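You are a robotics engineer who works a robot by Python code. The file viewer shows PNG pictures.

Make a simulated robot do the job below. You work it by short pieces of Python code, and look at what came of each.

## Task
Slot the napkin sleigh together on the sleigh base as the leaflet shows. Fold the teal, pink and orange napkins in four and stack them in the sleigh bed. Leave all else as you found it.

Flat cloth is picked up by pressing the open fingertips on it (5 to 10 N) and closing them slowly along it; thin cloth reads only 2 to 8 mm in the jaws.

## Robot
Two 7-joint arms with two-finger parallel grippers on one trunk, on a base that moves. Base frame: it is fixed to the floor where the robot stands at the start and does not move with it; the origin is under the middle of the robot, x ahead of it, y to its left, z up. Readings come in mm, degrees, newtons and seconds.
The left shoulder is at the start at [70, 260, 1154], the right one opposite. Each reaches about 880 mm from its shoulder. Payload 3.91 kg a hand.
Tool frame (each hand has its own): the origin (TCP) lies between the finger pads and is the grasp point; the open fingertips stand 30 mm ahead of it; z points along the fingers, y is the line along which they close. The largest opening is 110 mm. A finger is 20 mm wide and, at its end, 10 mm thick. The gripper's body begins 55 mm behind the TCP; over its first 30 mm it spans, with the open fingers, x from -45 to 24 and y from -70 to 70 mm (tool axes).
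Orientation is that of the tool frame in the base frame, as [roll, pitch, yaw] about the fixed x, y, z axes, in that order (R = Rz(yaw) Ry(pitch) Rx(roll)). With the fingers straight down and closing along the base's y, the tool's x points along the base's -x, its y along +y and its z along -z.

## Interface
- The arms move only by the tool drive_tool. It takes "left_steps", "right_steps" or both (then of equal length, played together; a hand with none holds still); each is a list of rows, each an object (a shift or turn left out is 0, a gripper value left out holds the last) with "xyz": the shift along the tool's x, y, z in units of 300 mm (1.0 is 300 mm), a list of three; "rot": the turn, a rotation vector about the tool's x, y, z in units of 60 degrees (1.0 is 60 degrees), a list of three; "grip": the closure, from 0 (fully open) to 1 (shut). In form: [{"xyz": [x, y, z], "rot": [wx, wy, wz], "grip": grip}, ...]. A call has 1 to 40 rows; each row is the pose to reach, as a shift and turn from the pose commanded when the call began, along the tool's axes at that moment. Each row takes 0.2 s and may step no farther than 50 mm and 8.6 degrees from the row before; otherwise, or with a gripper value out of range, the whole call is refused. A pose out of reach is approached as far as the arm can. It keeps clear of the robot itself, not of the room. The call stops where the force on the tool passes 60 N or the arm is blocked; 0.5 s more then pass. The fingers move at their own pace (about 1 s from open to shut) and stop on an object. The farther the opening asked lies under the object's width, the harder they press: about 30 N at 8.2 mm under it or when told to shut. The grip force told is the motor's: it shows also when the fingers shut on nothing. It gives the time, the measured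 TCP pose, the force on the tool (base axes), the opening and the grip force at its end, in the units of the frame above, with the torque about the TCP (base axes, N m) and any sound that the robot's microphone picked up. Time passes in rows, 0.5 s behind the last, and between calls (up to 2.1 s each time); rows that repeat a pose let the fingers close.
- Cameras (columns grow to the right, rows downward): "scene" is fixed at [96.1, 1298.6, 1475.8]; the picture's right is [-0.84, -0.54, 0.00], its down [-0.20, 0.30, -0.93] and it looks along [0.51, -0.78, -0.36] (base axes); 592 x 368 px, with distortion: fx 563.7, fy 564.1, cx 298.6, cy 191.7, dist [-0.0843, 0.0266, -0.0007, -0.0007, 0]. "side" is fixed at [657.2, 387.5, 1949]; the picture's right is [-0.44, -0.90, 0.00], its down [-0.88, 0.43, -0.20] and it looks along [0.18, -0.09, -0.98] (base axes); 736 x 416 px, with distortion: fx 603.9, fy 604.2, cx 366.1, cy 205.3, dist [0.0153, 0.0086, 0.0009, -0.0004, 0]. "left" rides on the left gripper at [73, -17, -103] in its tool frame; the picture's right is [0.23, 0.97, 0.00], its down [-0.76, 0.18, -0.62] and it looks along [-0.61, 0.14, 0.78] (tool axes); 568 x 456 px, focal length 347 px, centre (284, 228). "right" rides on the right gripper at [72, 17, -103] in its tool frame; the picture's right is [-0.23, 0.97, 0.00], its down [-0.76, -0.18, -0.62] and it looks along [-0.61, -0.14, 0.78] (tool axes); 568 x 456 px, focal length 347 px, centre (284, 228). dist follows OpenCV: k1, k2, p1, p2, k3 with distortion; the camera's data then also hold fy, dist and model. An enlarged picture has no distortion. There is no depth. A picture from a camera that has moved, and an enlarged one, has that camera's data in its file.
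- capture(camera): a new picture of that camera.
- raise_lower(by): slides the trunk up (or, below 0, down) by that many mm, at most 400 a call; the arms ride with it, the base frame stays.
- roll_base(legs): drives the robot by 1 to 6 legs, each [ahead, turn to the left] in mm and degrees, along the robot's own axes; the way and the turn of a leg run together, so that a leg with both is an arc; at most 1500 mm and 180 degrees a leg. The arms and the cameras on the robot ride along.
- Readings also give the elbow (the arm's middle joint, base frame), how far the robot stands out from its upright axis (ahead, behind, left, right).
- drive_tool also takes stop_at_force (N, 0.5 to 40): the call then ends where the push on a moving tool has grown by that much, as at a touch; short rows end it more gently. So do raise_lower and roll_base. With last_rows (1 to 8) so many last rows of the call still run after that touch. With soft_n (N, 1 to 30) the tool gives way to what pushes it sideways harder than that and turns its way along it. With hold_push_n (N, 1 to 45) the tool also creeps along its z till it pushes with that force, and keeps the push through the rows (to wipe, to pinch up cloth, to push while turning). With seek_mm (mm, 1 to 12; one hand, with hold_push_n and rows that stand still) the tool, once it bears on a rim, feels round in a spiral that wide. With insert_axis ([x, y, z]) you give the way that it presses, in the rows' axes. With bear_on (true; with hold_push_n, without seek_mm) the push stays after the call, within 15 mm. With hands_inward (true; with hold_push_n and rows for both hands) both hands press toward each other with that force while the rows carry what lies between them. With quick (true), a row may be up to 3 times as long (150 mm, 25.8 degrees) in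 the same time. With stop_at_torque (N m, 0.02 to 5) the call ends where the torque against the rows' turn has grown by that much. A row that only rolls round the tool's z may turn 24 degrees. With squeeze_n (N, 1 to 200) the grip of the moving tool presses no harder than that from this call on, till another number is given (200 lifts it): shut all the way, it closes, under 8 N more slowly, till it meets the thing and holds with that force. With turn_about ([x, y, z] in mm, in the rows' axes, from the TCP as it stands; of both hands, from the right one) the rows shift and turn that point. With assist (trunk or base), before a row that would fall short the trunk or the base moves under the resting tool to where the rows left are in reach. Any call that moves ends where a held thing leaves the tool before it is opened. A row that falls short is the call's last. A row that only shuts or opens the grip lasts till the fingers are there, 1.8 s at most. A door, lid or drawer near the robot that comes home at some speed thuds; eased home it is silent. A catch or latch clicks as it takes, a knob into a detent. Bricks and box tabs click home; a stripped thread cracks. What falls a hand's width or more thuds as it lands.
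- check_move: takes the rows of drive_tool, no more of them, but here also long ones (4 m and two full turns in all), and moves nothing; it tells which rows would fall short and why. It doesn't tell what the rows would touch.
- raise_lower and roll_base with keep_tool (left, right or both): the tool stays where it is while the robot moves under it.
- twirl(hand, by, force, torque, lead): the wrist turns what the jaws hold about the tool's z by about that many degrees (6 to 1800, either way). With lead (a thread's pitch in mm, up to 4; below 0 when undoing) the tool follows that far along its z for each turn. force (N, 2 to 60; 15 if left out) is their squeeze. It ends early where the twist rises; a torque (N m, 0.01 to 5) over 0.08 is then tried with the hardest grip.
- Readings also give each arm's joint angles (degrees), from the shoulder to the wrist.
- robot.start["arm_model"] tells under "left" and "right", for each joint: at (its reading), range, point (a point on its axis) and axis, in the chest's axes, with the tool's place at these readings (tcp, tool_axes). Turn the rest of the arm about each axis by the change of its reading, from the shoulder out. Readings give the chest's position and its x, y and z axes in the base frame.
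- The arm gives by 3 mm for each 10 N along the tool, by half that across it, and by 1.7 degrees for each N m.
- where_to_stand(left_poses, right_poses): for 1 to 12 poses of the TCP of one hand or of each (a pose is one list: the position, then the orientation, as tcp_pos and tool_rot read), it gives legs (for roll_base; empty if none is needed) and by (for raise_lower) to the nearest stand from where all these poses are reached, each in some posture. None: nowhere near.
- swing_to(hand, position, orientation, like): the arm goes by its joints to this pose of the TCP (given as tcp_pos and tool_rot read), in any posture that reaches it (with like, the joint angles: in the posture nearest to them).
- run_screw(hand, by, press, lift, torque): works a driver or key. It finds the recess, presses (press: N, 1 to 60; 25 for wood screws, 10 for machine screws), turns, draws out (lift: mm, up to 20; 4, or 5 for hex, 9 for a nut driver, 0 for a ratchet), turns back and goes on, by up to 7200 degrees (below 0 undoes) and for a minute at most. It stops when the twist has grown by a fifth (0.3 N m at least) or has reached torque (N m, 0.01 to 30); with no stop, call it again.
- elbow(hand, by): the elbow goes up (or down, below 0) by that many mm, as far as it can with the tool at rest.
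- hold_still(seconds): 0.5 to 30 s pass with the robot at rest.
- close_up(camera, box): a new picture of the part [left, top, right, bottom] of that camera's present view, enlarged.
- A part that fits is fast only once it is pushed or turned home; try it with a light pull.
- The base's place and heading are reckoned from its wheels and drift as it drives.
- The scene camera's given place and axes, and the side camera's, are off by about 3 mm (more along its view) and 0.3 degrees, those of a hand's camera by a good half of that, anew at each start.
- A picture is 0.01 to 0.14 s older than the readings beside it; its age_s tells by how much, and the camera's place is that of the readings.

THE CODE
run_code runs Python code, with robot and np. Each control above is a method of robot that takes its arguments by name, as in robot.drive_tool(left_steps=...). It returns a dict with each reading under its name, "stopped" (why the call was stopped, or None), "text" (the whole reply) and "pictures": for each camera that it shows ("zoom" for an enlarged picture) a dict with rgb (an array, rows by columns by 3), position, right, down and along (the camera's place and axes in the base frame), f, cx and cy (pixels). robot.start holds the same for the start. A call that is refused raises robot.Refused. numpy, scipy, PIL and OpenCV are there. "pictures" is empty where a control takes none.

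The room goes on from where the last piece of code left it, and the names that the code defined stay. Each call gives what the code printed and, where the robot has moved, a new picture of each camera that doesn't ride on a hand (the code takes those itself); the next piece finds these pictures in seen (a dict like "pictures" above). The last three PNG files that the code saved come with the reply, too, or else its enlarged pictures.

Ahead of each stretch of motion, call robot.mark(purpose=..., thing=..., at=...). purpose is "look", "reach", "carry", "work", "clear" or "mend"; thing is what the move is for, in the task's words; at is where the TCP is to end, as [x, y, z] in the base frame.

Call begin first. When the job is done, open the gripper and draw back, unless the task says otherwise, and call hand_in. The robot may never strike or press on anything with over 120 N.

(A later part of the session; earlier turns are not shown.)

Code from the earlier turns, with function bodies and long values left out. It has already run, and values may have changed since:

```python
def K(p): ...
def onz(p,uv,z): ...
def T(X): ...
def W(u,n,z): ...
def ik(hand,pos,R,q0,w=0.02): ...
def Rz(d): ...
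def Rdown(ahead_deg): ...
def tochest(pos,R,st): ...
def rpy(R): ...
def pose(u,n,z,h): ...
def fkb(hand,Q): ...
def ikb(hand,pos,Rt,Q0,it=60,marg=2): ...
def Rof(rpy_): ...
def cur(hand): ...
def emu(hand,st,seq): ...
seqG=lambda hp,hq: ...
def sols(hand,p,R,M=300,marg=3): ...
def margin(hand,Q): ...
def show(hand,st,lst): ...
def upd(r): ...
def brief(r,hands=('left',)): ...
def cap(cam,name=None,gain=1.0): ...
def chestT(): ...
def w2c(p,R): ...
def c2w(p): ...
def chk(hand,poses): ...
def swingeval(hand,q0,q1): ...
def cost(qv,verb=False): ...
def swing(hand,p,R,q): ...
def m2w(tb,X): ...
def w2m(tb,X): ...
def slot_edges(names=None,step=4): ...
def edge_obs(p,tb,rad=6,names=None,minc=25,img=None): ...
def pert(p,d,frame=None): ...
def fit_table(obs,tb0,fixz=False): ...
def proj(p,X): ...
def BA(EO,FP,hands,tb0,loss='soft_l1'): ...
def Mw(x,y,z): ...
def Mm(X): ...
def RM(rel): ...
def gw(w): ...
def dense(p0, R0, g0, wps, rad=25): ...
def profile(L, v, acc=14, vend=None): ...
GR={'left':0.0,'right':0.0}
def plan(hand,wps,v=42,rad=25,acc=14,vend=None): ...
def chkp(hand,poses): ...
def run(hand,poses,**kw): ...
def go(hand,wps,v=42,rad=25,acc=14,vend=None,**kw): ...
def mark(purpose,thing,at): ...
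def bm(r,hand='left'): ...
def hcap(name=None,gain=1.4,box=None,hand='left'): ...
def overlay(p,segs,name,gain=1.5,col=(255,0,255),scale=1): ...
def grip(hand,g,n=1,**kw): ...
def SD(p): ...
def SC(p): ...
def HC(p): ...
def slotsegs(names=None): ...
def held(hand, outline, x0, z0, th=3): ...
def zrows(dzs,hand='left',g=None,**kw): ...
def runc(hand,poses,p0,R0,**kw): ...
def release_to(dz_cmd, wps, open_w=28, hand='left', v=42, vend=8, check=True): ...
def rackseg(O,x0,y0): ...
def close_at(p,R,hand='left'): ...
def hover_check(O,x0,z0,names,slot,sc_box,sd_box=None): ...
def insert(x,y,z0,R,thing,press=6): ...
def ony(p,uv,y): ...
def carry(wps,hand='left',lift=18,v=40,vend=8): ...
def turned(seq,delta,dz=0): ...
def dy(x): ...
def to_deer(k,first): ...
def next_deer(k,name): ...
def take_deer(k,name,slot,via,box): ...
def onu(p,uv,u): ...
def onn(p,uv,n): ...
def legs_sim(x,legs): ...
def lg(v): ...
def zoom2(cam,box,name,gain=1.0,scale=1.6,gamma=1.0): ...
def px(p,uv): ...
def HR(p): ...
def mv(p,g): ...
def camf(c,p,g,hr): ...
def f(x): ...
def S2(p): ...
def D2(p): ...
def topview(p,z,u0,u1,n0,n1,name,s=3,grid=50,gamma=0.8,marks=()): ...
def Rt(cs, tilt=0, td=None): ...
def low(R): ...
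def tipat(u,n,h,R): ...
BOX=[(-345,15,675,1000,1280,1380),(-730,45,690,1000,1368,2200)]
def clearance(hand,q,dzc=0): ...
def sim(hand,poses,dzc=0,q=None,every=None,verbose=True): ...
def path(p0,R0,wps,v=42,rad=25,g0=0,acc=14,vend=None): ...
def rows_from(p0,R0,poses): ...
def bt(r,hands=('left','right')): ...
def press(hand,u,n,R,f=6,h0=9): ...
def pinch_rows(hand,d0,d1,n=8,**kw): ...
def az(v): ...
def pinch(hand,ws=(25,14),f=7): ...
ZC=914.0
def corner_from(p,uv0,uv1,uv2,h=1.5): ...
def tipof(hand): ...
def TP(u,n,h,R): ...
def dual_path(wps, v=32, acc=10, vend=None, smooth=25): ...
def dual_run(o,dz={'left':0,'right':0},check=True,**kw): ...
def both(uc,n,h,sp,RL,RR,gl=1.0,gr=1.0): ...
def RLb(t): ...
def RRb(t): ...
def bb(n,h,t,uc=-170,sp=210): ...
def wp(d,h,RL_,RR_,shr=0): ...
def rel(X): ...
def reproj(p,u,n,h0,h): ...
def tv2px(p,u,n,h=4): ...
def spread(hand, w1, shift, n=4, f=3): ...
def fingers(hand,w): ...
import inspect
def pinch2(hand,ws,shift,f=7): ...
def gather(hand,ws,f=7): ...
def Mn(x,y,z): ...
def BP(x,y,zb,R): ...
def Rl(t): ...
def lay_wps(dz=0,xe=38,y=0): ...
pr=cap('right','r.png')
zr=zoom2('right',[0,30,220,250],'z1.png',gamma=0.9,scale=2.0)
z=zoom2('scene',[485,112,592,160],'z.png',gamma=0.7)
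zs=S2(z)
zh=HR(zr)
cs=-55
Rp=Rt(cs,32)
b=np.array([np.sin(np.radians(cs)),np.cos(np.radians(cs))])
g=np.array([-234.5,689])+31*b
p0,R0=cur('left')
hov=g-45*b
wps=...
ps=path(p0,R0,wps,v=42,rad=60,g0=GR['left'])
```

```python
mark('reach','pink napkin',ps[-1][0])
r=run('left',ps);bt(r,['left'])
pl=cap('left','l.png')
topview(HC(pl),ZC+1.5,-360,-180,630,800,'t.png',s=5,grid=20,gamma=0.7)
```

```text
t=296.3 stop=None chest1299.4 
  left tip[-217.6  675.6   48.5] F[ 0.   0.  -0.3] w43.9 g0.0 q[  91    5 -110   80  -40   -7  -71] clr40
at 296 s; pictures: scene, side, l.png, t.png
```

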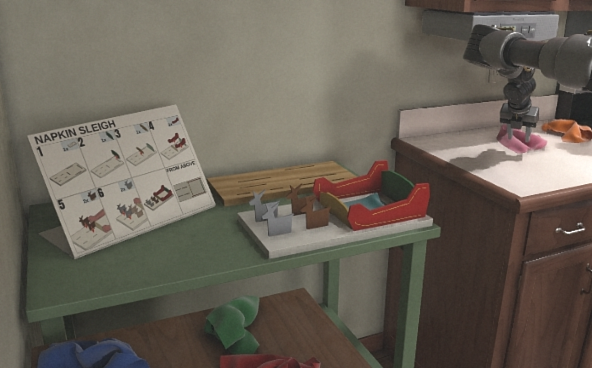

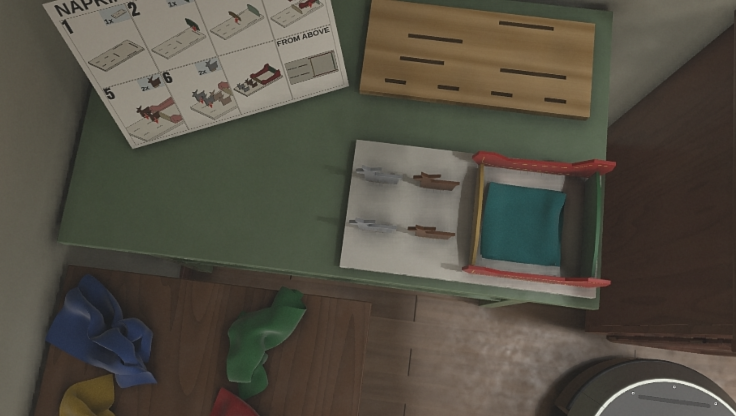

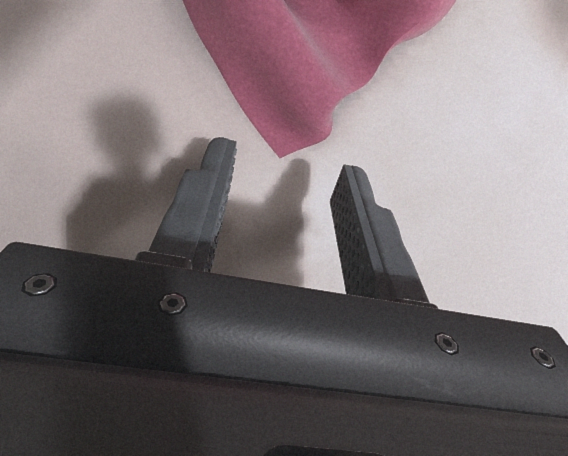

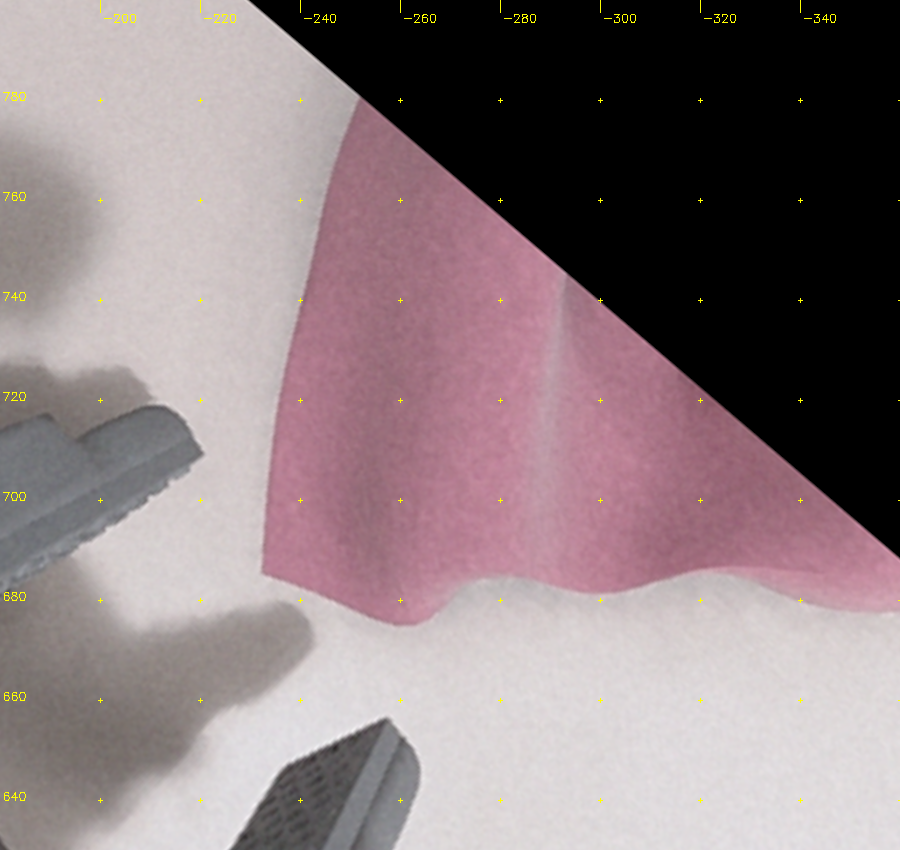

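```python
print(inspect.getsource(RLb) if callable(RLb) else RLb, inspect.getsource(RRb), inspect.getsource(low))
Rp=Rt(-53,32);g=(-257,707.5)
p0,R0=cur('left')
mark('reach','pink napkin',tipat(*g,3,Rp))
ps=path(p0,R0,[(tipat(g[0]+6,g[1]-5,26,Rp),Rp),(tipat(*g,12,Rp),Rp)],v=22,acc=8,rad=10,g0=GR['left'])
r=run('left',ps)
r=press('left',*g,Rp,f=4,h0=8)
pl=cap('left','l0.png')
r=pinch('left',ws=(39,34,29,24,19,14))
pl=cap('left','l.png')
z=zoom2('scene',[485,112,592,160],'z.png',gamma=0.7)
```

```text
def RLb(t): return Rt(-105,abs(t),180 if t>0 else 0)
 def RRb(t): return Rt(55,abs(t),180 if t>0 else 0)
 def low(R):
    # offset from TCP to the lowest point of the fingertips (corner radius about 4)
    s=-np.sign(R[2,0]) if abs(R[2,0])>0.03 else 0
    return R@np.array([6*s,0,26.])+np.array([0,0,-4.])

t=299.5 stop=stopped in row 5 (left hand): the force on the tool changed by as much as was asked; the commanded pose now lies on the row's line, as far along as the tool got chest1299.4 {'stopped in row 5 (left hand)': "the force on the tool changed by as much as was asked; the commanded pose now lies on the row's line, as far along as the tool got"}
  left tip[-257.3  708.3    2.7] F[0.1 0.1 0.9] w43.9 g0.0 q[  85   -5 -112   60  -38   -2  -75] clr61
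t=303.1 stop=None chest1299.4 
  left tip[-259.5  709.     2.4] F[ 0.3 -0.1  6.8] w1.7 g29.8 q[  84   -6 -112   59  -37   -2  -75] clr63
at 303 s; pictures: scene, side, l0.png, l.png, z.png
```

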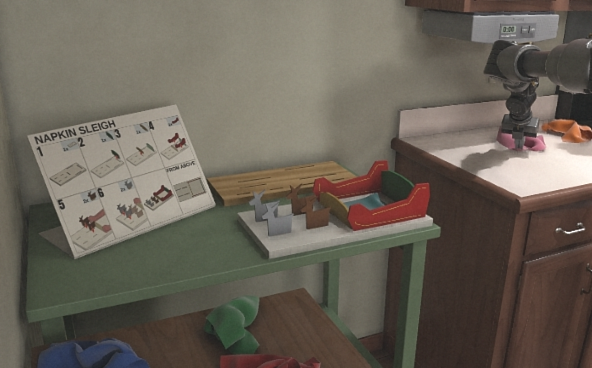

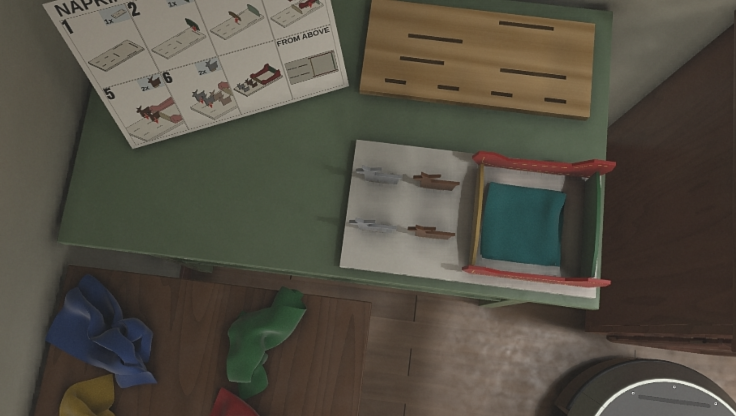

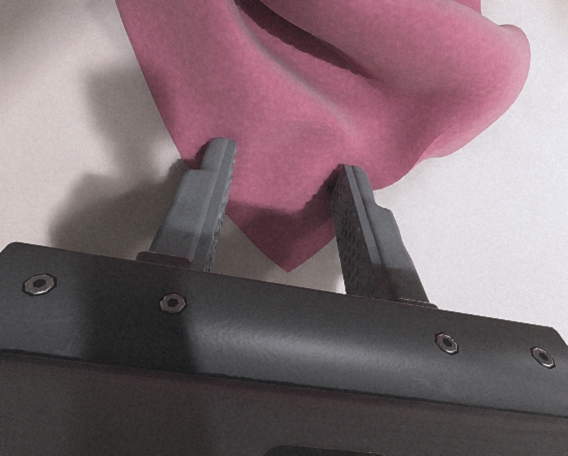

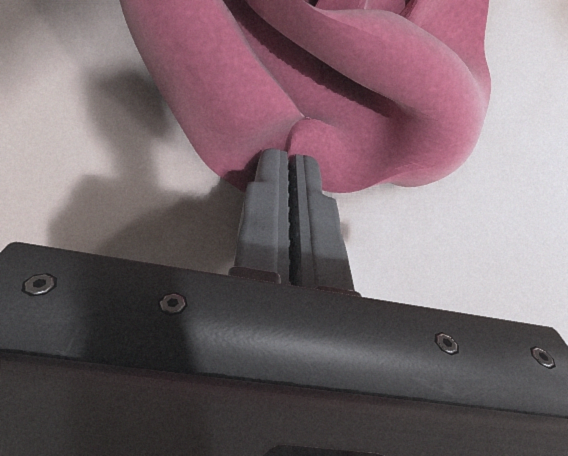

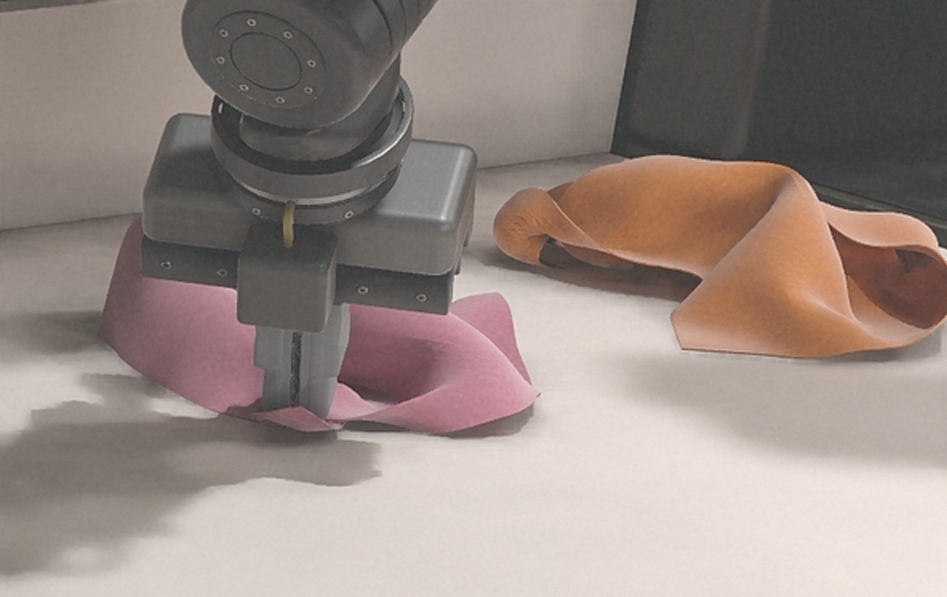

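```python
p0,R0=cur('left')
Re=Rt(-48,10)
wps=[(TP(-240,690,42,Rp),Rp),(TP(-120,565,55,Rt(-50,25)),Rt(-50,25)),(TP(-35,475,42,Re),Re)]
ps=path(p0,R0,wps,v=28,acc=8,rad=25,g0=1.0)
print(len(ps));sim('left',ps);t=chkp('left',ps);print(t[:200])
if 'every row' in t:
    mark('work','pink napkin',ps[-1][0])
    r=run('left',ps);bt(r,['left'])
    pr=cap('right','r.png');pl=cap('left','l.png')
    z=zoom2('scene',[470,120,592,200],'z.png',gamma=0.7)
```

```text
16
left end [ 101.   19. -118.  127.  -58.  -14.  -36.] max err 0.0 min clear 47
every row is in reach
t=306.7 stop=None chest1299.3 
  left tip[-29.5 471.1  38.8] F[-0.2  0.4 -0.5] w1.7 g30.0 q[  97   20 -114  126  -63  -15  -36] clr153
at 307 s; pictures: scene, side, r.png, l.png, z.png
```

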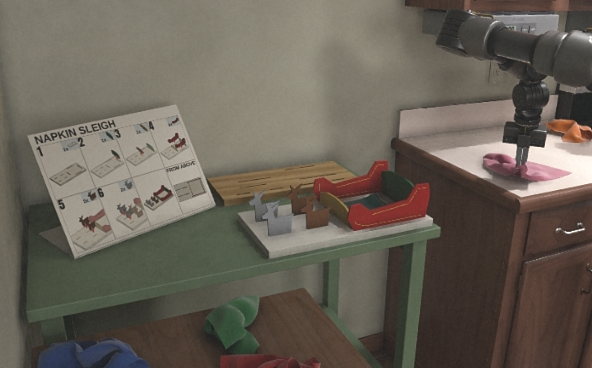

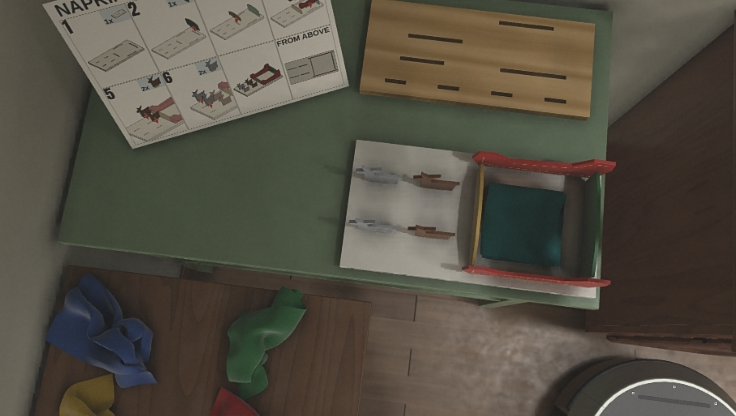

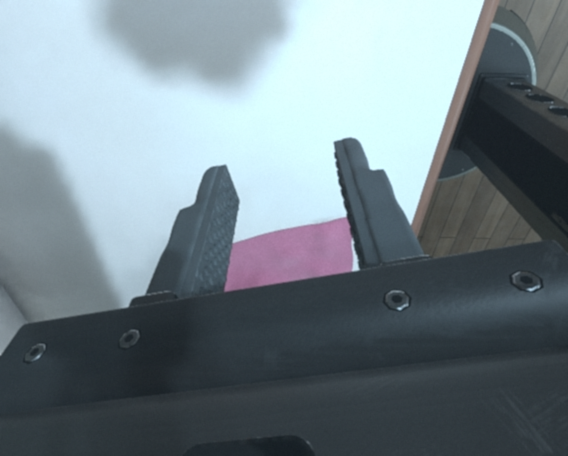

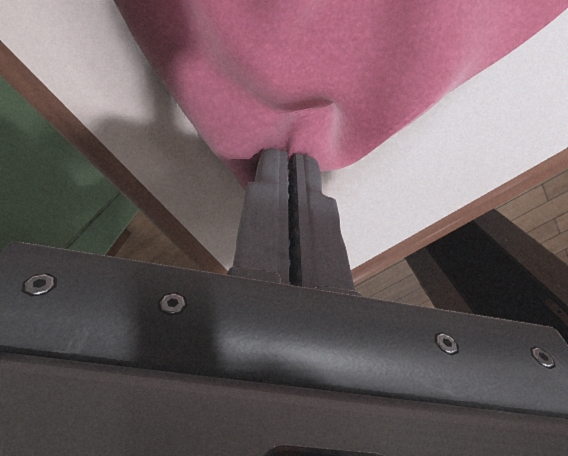

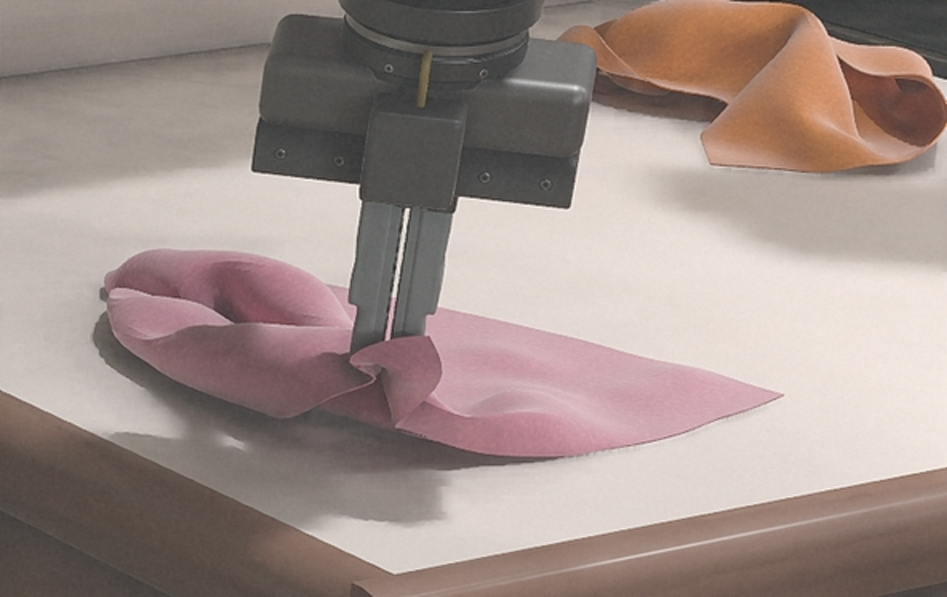

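```python
zs=S2(z);zs['sc']=z['sc']
c,bis=corner_from(zs,(783,395),(690,432),(680,368))
prh=HR(pr)
for uv in [(348,217),(353,268),(235,243)]: print(uv,np.round(T(onz(prh,np.array(uv,float),ZC+1.5))[:2],1))
```

```text
corner [-240.58  465.46] bisector az 60.54436396143167 angle 87.85425584775744
(348, 217) [-244.3  471.2]
(353, 268) [-151.1  450.2]
(235, 243) [-194.7  620.9]
at 307 s; pictures: none, as the robot has not moved
```

```python
Rr=Rt(60);g=np.array([-217,486.])
p0,R0=cur('right')
wps=[(TP(-300,500,120,Rt(30)),Rt(30),gw(44)),(TP(g[0]-14,g[1]-8,45,Rr),Rr,gw(44))]
ps=path(p0,R0,wps,v=40,rad=50,g0=GR['right'])
print(len(ps));sim('right',ps);t=chkp('right',ps+[(tipat(*g,2,Rr),Rr,gw(44))]);print(t[:300])
if 'every row' in t:
    mark('reach','pink napkin',tipat(*g,2,Rr))
    r=run('right',ps);bt(r)
    pr=cap('right','r.png')
    topview(HR(pr),ZC+1.5,-290,-130,420,580,'t.png',s=5,grid=20,gamma=0.9)
```

```text
21
right end [ 108.    4. -127.  117.  -51.    2.  -42.] max err 0.0 min clear 67
every row is in reach
t=311.2 stop=None chest1299.4 
  left tip[-30.  471.2  38.7] F[-0.2  0.4 -0.5] w1.7 g30.1 q[  97   20 -114  126  -63  -15  -36] clr153
  right tip[-231.4  478.    44.8] F[-0.3 -0.1  0.1] w44.5 g0.0 q[ 107    6 -124  117  -54    1  -43] clr127
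at 311 s; pictures: scene, side, r.png, t.png
```

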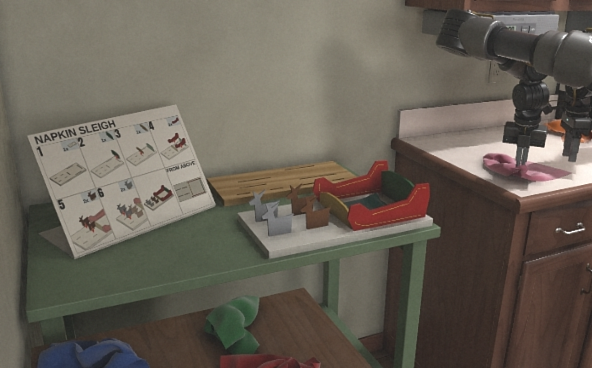

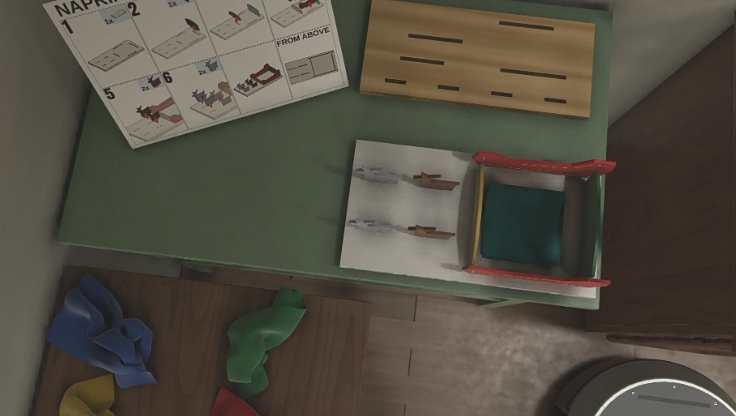

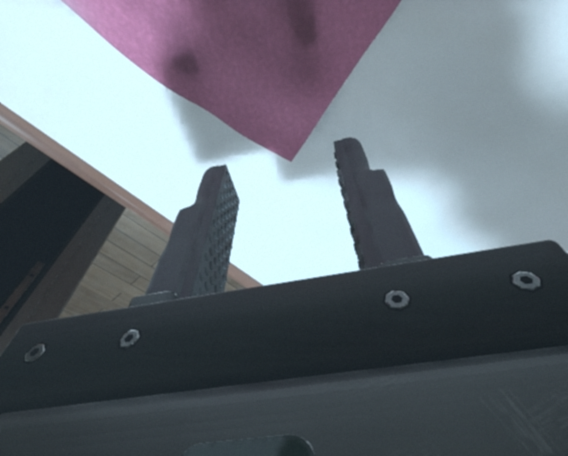

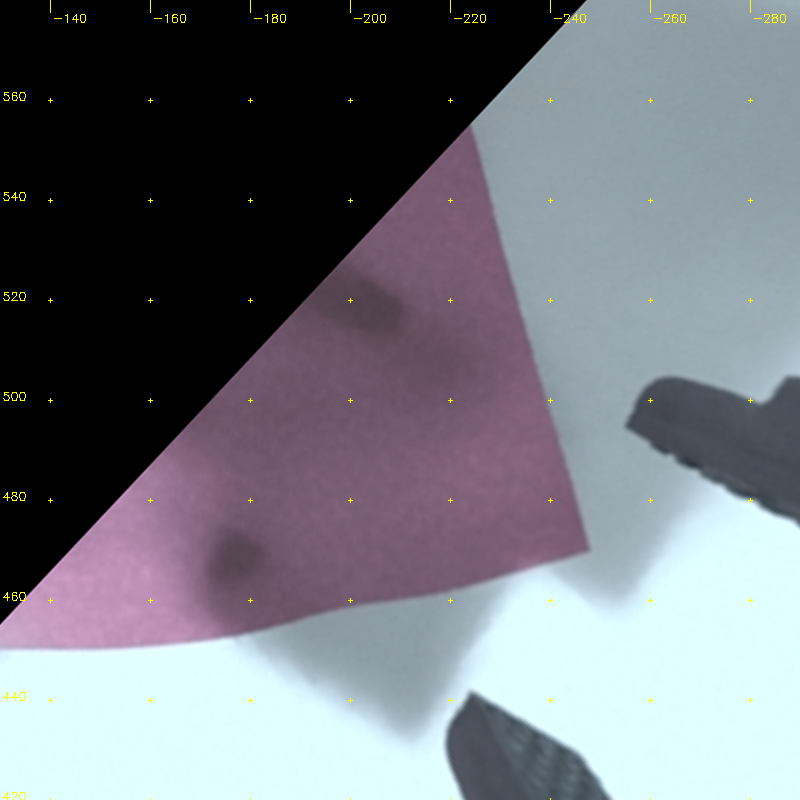

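```python
g=(-220.6,486)
p0,R0=cur('right')
ps=path(p0,R0,[(tipat(*g,22,Rr),Rr),(tipat(*g,10,Rr),Rr)],v=20,acc=8,rad=8,g0=GR['right'])
r=run('right',ps)
r=press('right',*g,Rr,f=4,h0=7)
r=pinch('right',ws=(39,34,29,24,19,14))
pr=cap('right','r.png')
z=zoom2('scene',[470,120,592,200],'z.png',gamma=0.7)
```

```text
t=313.9 stop=stopped in row 5 (right hand): the force on the tool changed by as much as was asked; the commanded pose now lies on the row's line, as far along as the tool got chest1298.8 {'stopped in row 5 (right hand)': "the force on the tool changed by as much as was asked; the commanded pose now lies on the row's line, as far along as the tool got"}
  right tip[-220.8  486.4    1.4] F[ 0.1 -0.6  1.3] w44.5 g0.0 q[ 102    3 -127  111  -52   -1  -46] clr115
t=316.2 stop=None chest1298.9 
  right tip[-220.3  485.9    1.2] F[ 0.1 -0.4  6.2] w2.1 g29.7 q[ 102    3 -127  111  -52   -2  -46] clr116
at 316 s; pictures: scene, side, r.png, z.png
```

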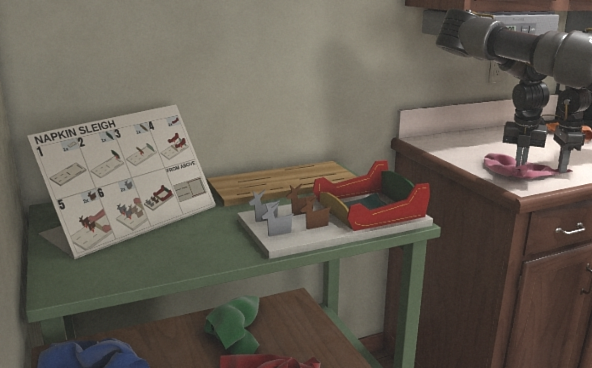

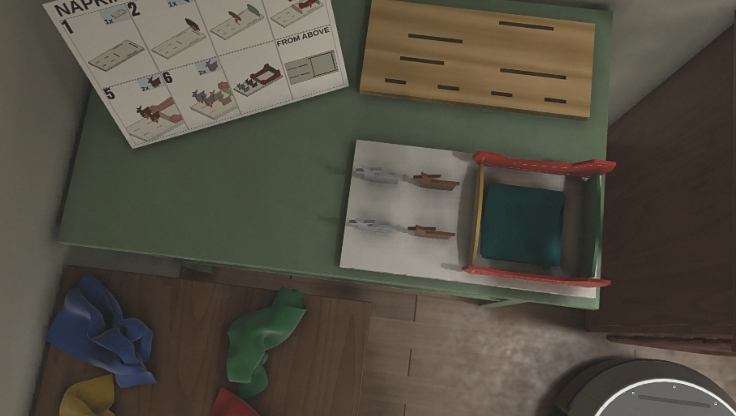

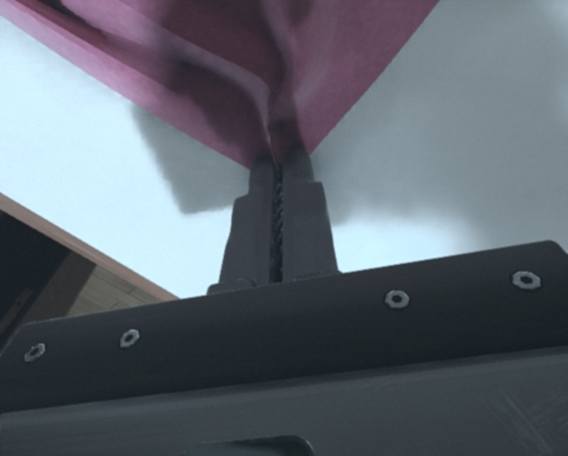

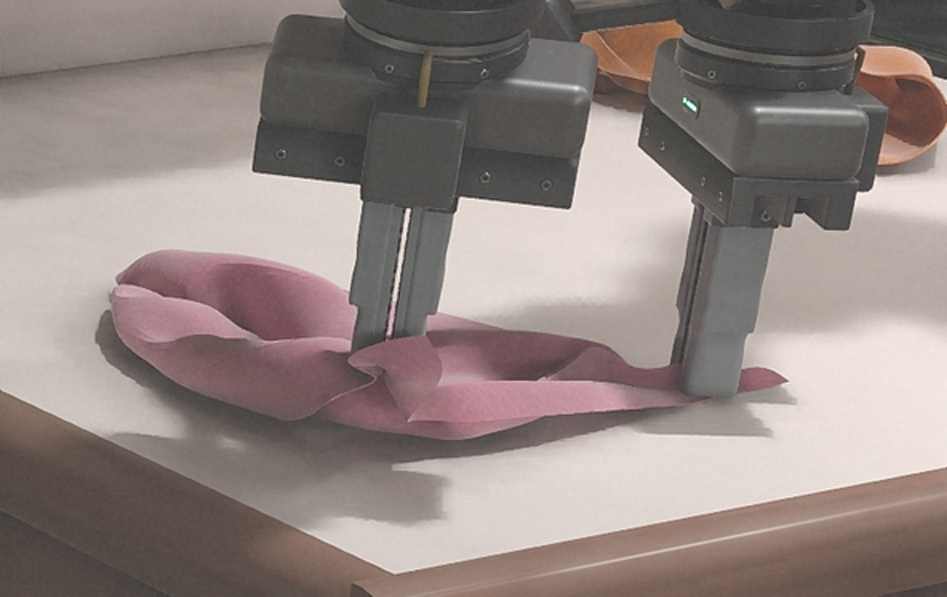

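```python
def RL2(t,cs=-48): return Rt(cs,abs(t),180 if t>0 else 0)
def RR2(t,cs=52): return Rt(cs,abs(t),180 if t>0 else 0)
def b2(n,h,t,uc=-150,sp=196): return both(uc,n,h,sp,RL2(t),RR2(t))
mark('work','pink napkin',TP(-52,400,290,RL2(22)))
o=dual_path([b2(490,95,0,uc=-132,sp=192),b2(470,220,10,uc=-145),b2(400,290,22)],v=30,acc=9)
r=dual_run(o,dz={'left':0,'right':3})
z=zoom2('scene',[440,50,592,200],'z.png',gamma=0.7)
pl=cap('left','l.png');pr=cap('right','r.png')
```

```text
14 rows; tip spacing 190 196
left end [ 130.   17. -106.  118.  -62.   53.  -32.] max err 0.0 min clear 106
right end [ 133.   16. -111.  118.  -55.   54.  -34.] max err 0.0 min clear 110
t=319.5 stop=None chest1298.3 
  left tip[-57.1 405.4 287.9] F[-0.9  0.3 -0.4] w1.9 g29.4 q[125  17 -98 117 -70  52 -33] clr145
  right tip[-242.2  406.3  289. ] F[ 0.7 -0.1  0. ] w2.1 g30.0 q[ 130   16 -107  117  -61   54  -35] clr143
at 320 s; pictures: scene, side, z.png, l.png, r.png
```

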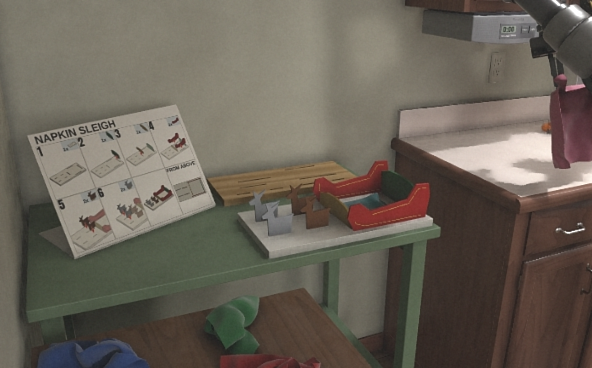

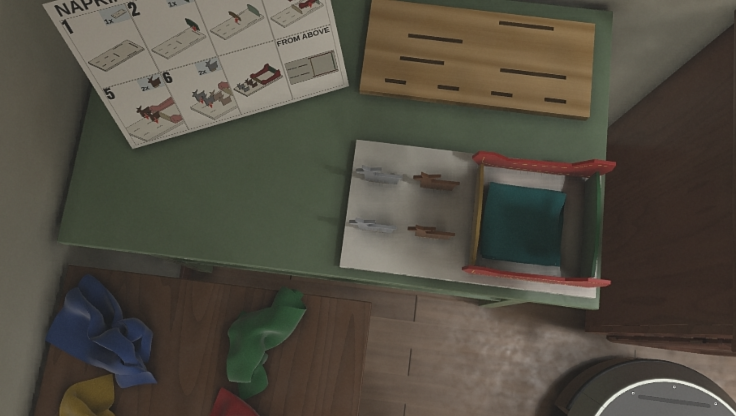

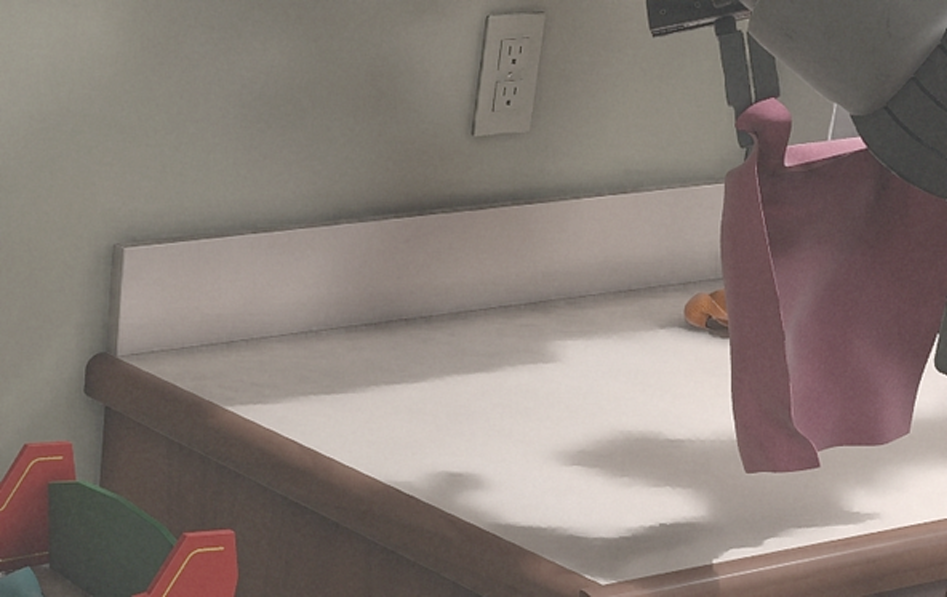

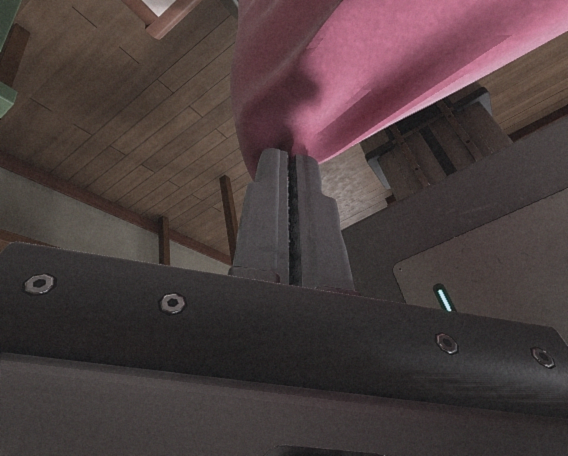

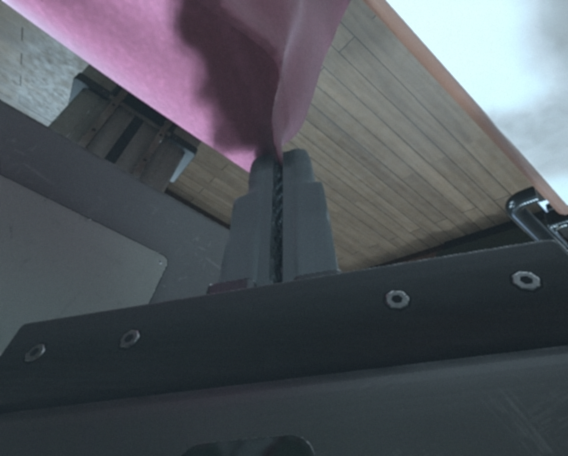

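```python
z=zoom2('scene',[535,65,592,180],'z.png',gamma=0.6,scale=2.4)
zs=S2(z);zs['sc']=z['sc']
print(z['rgb'].shape)
p=cur('left')[0]+cur('left')[1]@np.array([0,0,30.]);print('tip px',proj(zs,p)*z['sc'],T(p))
for hb in (40,50,60):
    print(hb,[np.round(proj(zs,W(u,n,ZC+hb))*z['sc']) for u,n in [(-10,400),(-50,400),(-50,350),(-100,400),(-150,400),(-290,400)]])
```

```text
(373, 592, 3)
tip px [[1053.27  165.19]] [ -52.61  400.19 1203.66]
40 [array([[840., 880.]]), array([[925., 865.]]), array([[1036.,  910.]]), array([[1030.,  847.]]), array([[1133.,  829.]]), array([[1408.,  781.]])]
50 [array([[844., 853.]]), array([[930., 839.]]), array([[1041.,  883.]]), array([[1035.,  821.]]), array([[1138.,  803.]]), array([[1413.,  756.]])]
60 [array([[849., 827.]]), array([[935., 812.]]), array([[1046.,  856.]]), array([[1040.,  794.]]), array([[1143.,  777.]]), array([[1419.,  730.]])]
at 321 s; pictures: z.png
```

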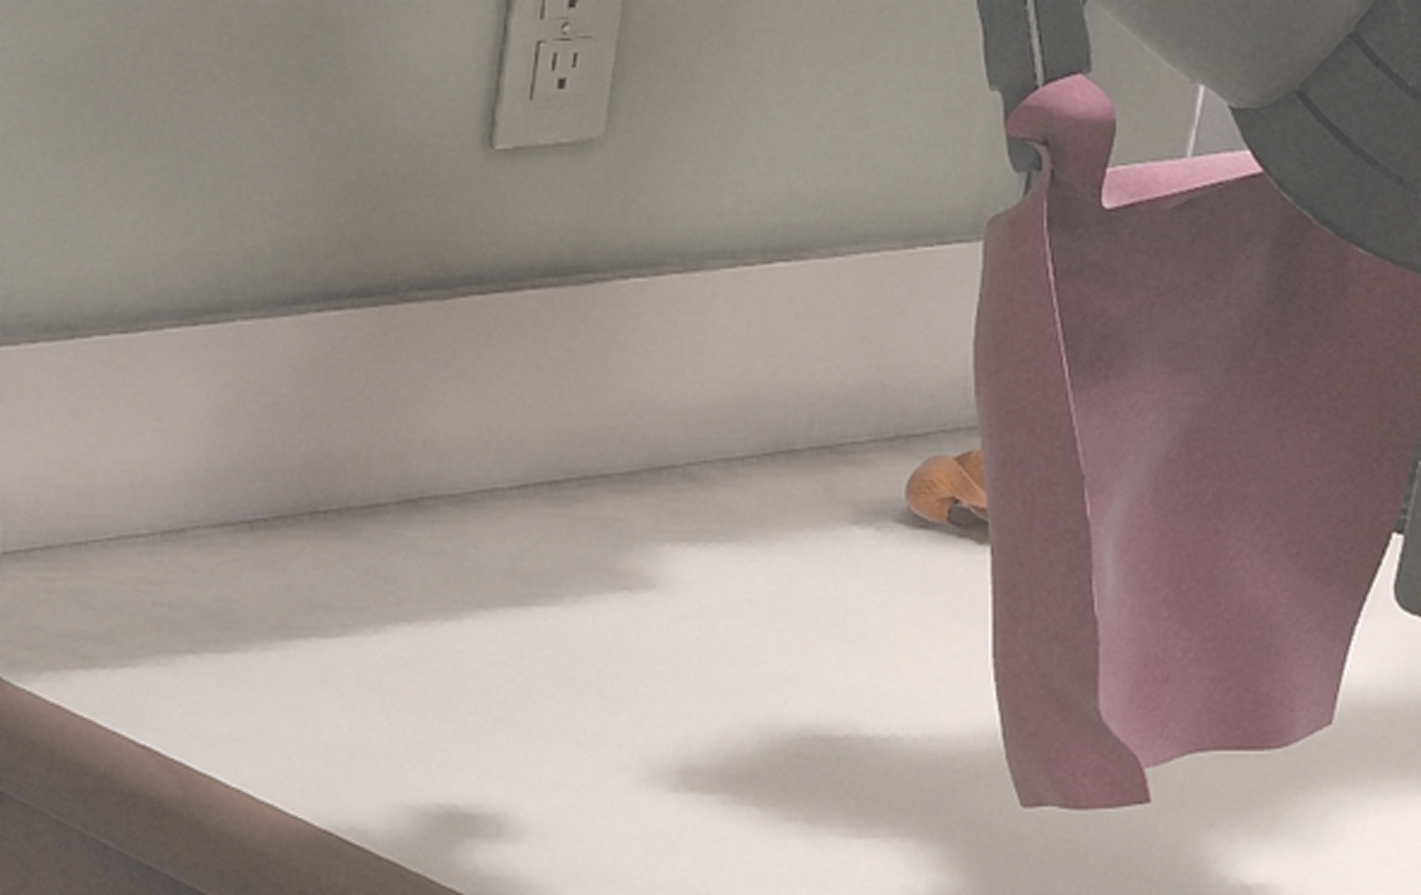

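```python
def b3(n,h,t,cl=-120,cr=52,uc=-150,sp=192): return both(uc,n,h,sp,RL2(t,cl),RR2(t,cr))
mark('work','pink napkin',TP(-54,315,280,RL2(33,-120)))
o=dual_path([b3(315,280,33)],v=30,acc=9)
r=dual_run(o)
z=zoom2('scene',[535,65,592,200],'z.png',gamma=0.6,scale=2.0)
pl=cap('left','l.png');pr=cap('right','r.png')
```

```text
16 rows; tip spacing 192 194
left end [ 128.   19. -105.  129.  -45.   56.  -86.] max err 0.0 min clear 146
right end [ 128.   19. -106.  129.  -44.   56.  -17.] max err 0.0 min clear 143
t=324.8 stop=None chest1299.5 
  left tip[-49.  319.5 277.7] F[-2.3  0.4 -0.4] w1.9 g29.9 q[120  20 -94 129 -57  55 -86] clr190
  right tip[-240.8  320.5  276.9] F[ 1.6 -0.3 -0.2] w2.1 g29.7 q[123  20 -99 129 -51  55 -17] clr185
at 325 s; pictures: scene, side, z.png, l.png, r.png
```

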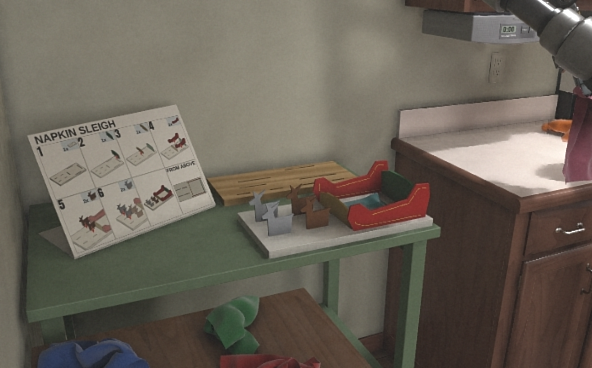

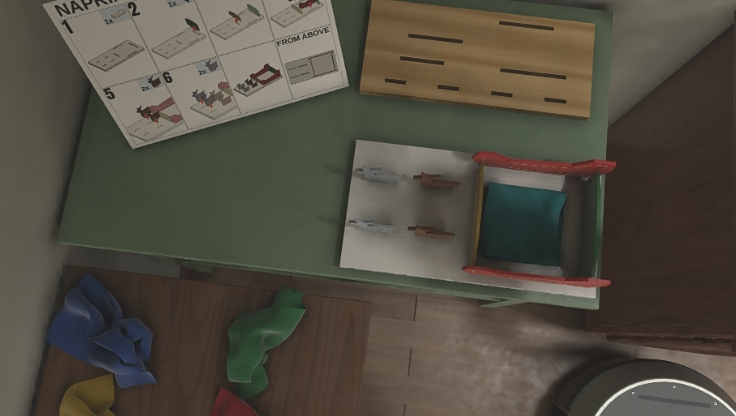

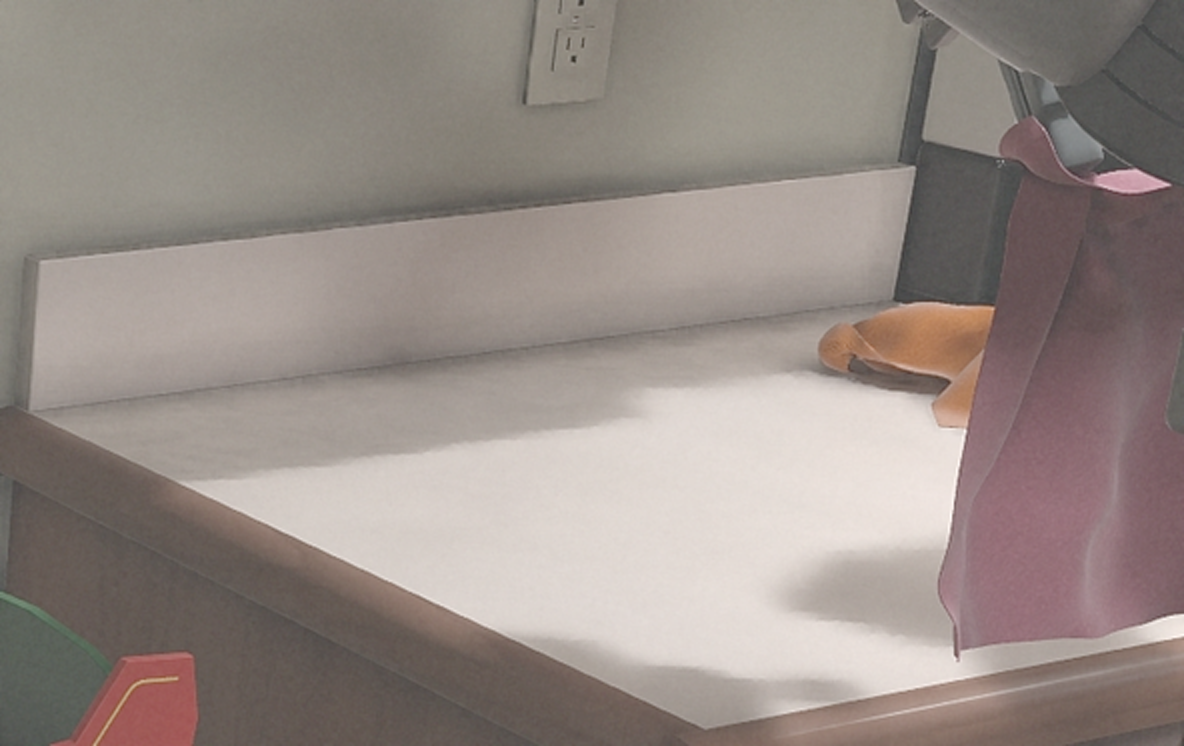

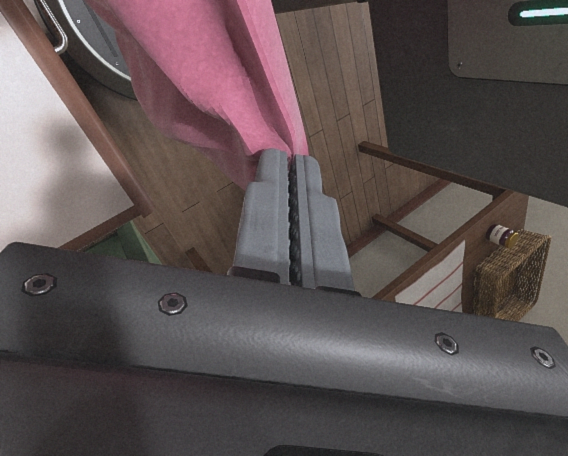

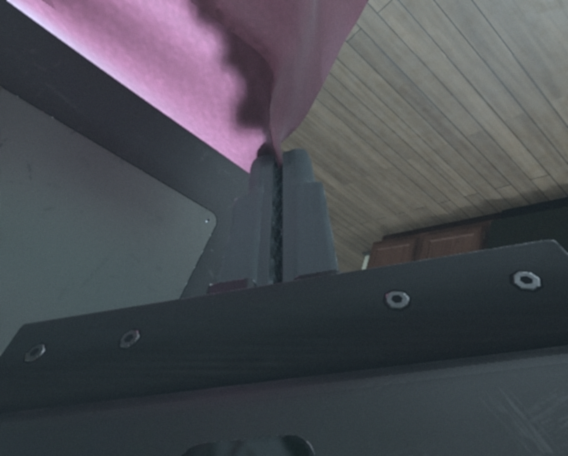

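```python
mark('work','pink napkin',TP(-57,600,118,RL2(-10,-110)))
o=dual_path([b3(308,205,35,sp=187),b3(400,192,22,sp=187),b3(510,160,4,cl=-115,sp=187),b3(600,115,-10,cl=-110,sp=187)],v=26,acc=8)
r=dual_run(o)
z=zoom2('scene',[470,110,592,200],'z.png',gamma=0.7)
pl=cap('left','l.png');pr=cap('right','r.png')
```

```text
18 rows; tip spacing 187 191
left end [ 115.    7. -126.  103.  -54.    7. -107.] max err 0.0 min clear 68
right end [ 116.    7. -128.  103.  -52.    8.  -48.] max err 0.0 min clear 68
t=329.5 stop=None chest1298.8 
  left tip[-61.9 597.5 115.2] F[-0.3  0.2 -0.3] w1.9 g29.8 q[ 110   10 -117  102  -63    5 -110] clr68
  right tip[-249.2  596.1  115.7] F[ 0.1 -0.6  0.1] w2.1 g30.0 q[ 114    8 -124  103  -57    7  -49] clr69
at 330 s; pictures: scene, side, z.png, l.png, r.png
```

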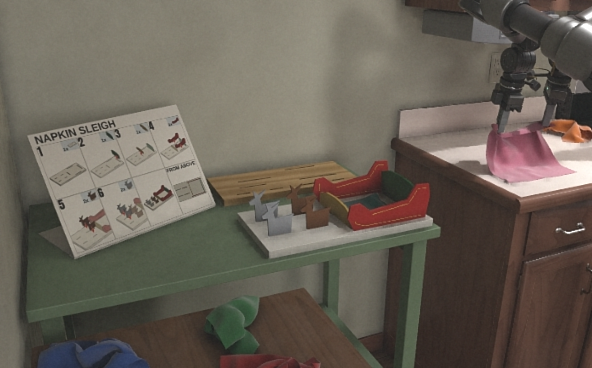

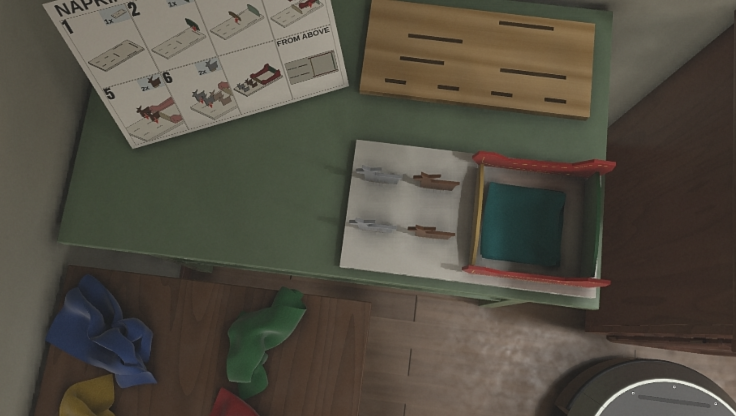

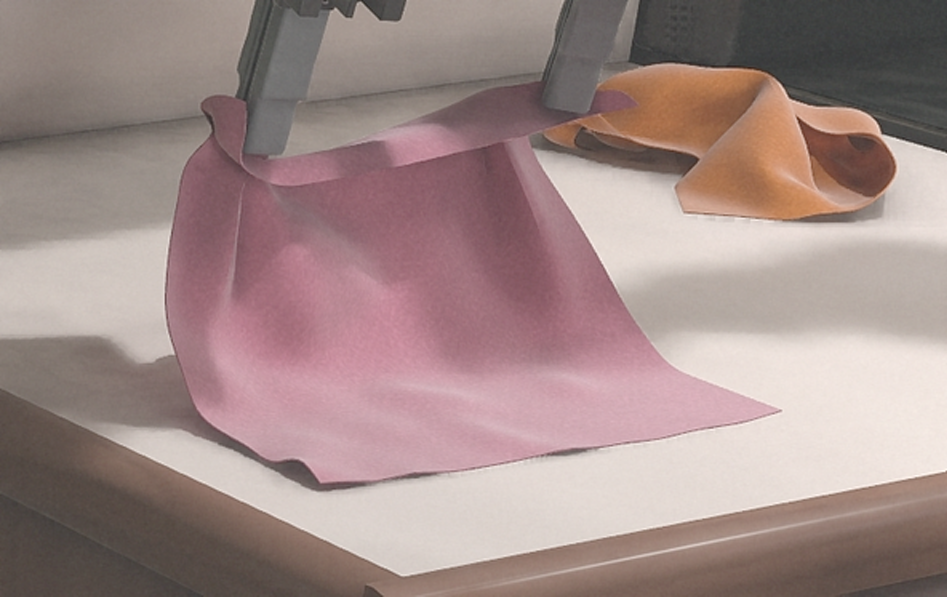

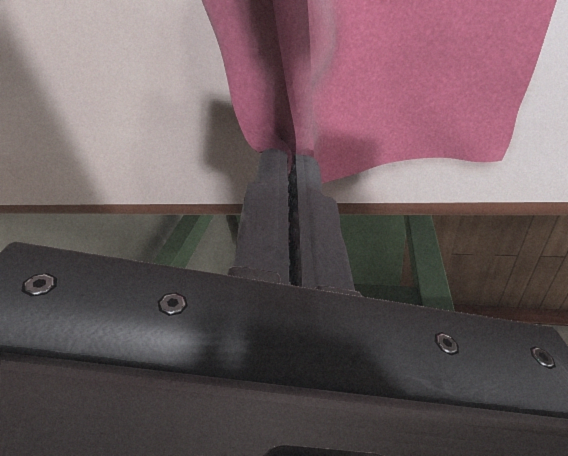

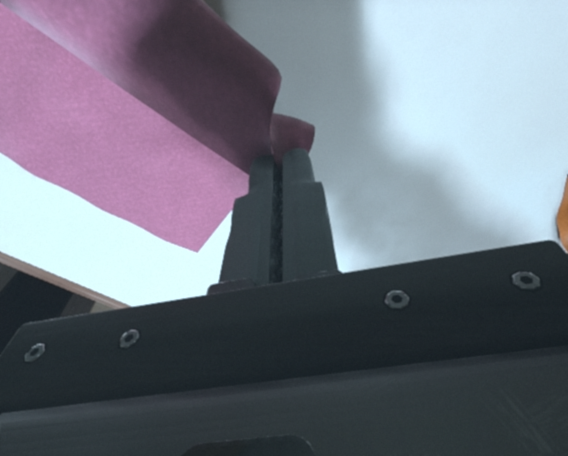

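```python
zs=S2(z);zs['sc']=z['sc']
A=T(onz(HC(pl),np.array([503,160.]),ZC+2))[:2];B=T(onz(HR(pr),np.array([198,251.]),ZC+1.5))[:2]
print('A',A,'B',B,np.linalg.norm(A-B),'az',az(A-B))
print('scene',[np.round(T(onz(zs,px(z,uv),ZC+1.5))[:2],1) for uv in [(320,484),(782,411),(665,365),(215,430)]])
print('left edge',[np.round(T(onz(HC(pl),np.array(uv,float),ZC+1.5))[:2],1) for uv in [(420,158),(370,168),(555,0),(520,110)]])
print('right edge',[np.round(T(onz(HR(pr),np.array(uv,float),ZC+1.5))[:2],1) for uv in [(232,208),(0,155),(100,205)]])
```

```text
A [  4.26 469.95] B [-269.01  472.63] 273.2775308277883 az 90.56156981916716
scene [array([  1.8, 474. ]), array([-262. ,  465.9]), array([-264.4,  535.7]), array([ -3.8, 546.5])]
left edge [array([  1.2, 525.8]), array([  8.7, 561.5]), array([-91.5, 467.7]), array([-31.5, 468.5])]
right edge [array([-269.4,  524. ]), array([-115.3,  466.9]), array([-185.1,  468.3])]
at 330 s; pictures: none, as the robot has not moved
```

```python
mark('work','pink napkin',TP(-45,520,28,RL2(0,-80)))
o=dual_path([b3(642,76,-20,cl=-108,uc=-145,sp=187),b3(590,72,-10,cl=-105,uc=-140,sp=187),b3(548,50,-3,cl=-95,uc=-139,sp=188),b3(520,28,0,cl=-80,uc=-139,sp=189)],v=20,acc=7,smooth=18)
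r=dual_run(o)
z=zoom2('scene',[470,120,592,200],'z.png',gamma=0.7)
pl=cap('left','l.png');pr=cap('right','r.png')
```

```text
15 rows; tip spacing 187 189
left end [ 101.   11. -121.  109.  -59.    2.  -76.] max err 0.0 min clear 69
right end [ 104.    6. -125.  107.  -54.    4.  -44.] max err 0.0 min clear 69
t=333.1 stop=None chest1298.6 
  left tip[-44.6 520.1  28.1] F[-0.3  0.4 -0.5] w1.7 g29.8 q[  99   12 -117  108  -64    0  -76] clr103
  right tip[-233.6  519.8   27.5] F[ 0.  -0.4 -0.2] w2.1 g30.1 q[ 102    8 -121  107  -58    2  -45] clr105
at 333 s; pictures: scene, side, z.png, l.png, r.png
```

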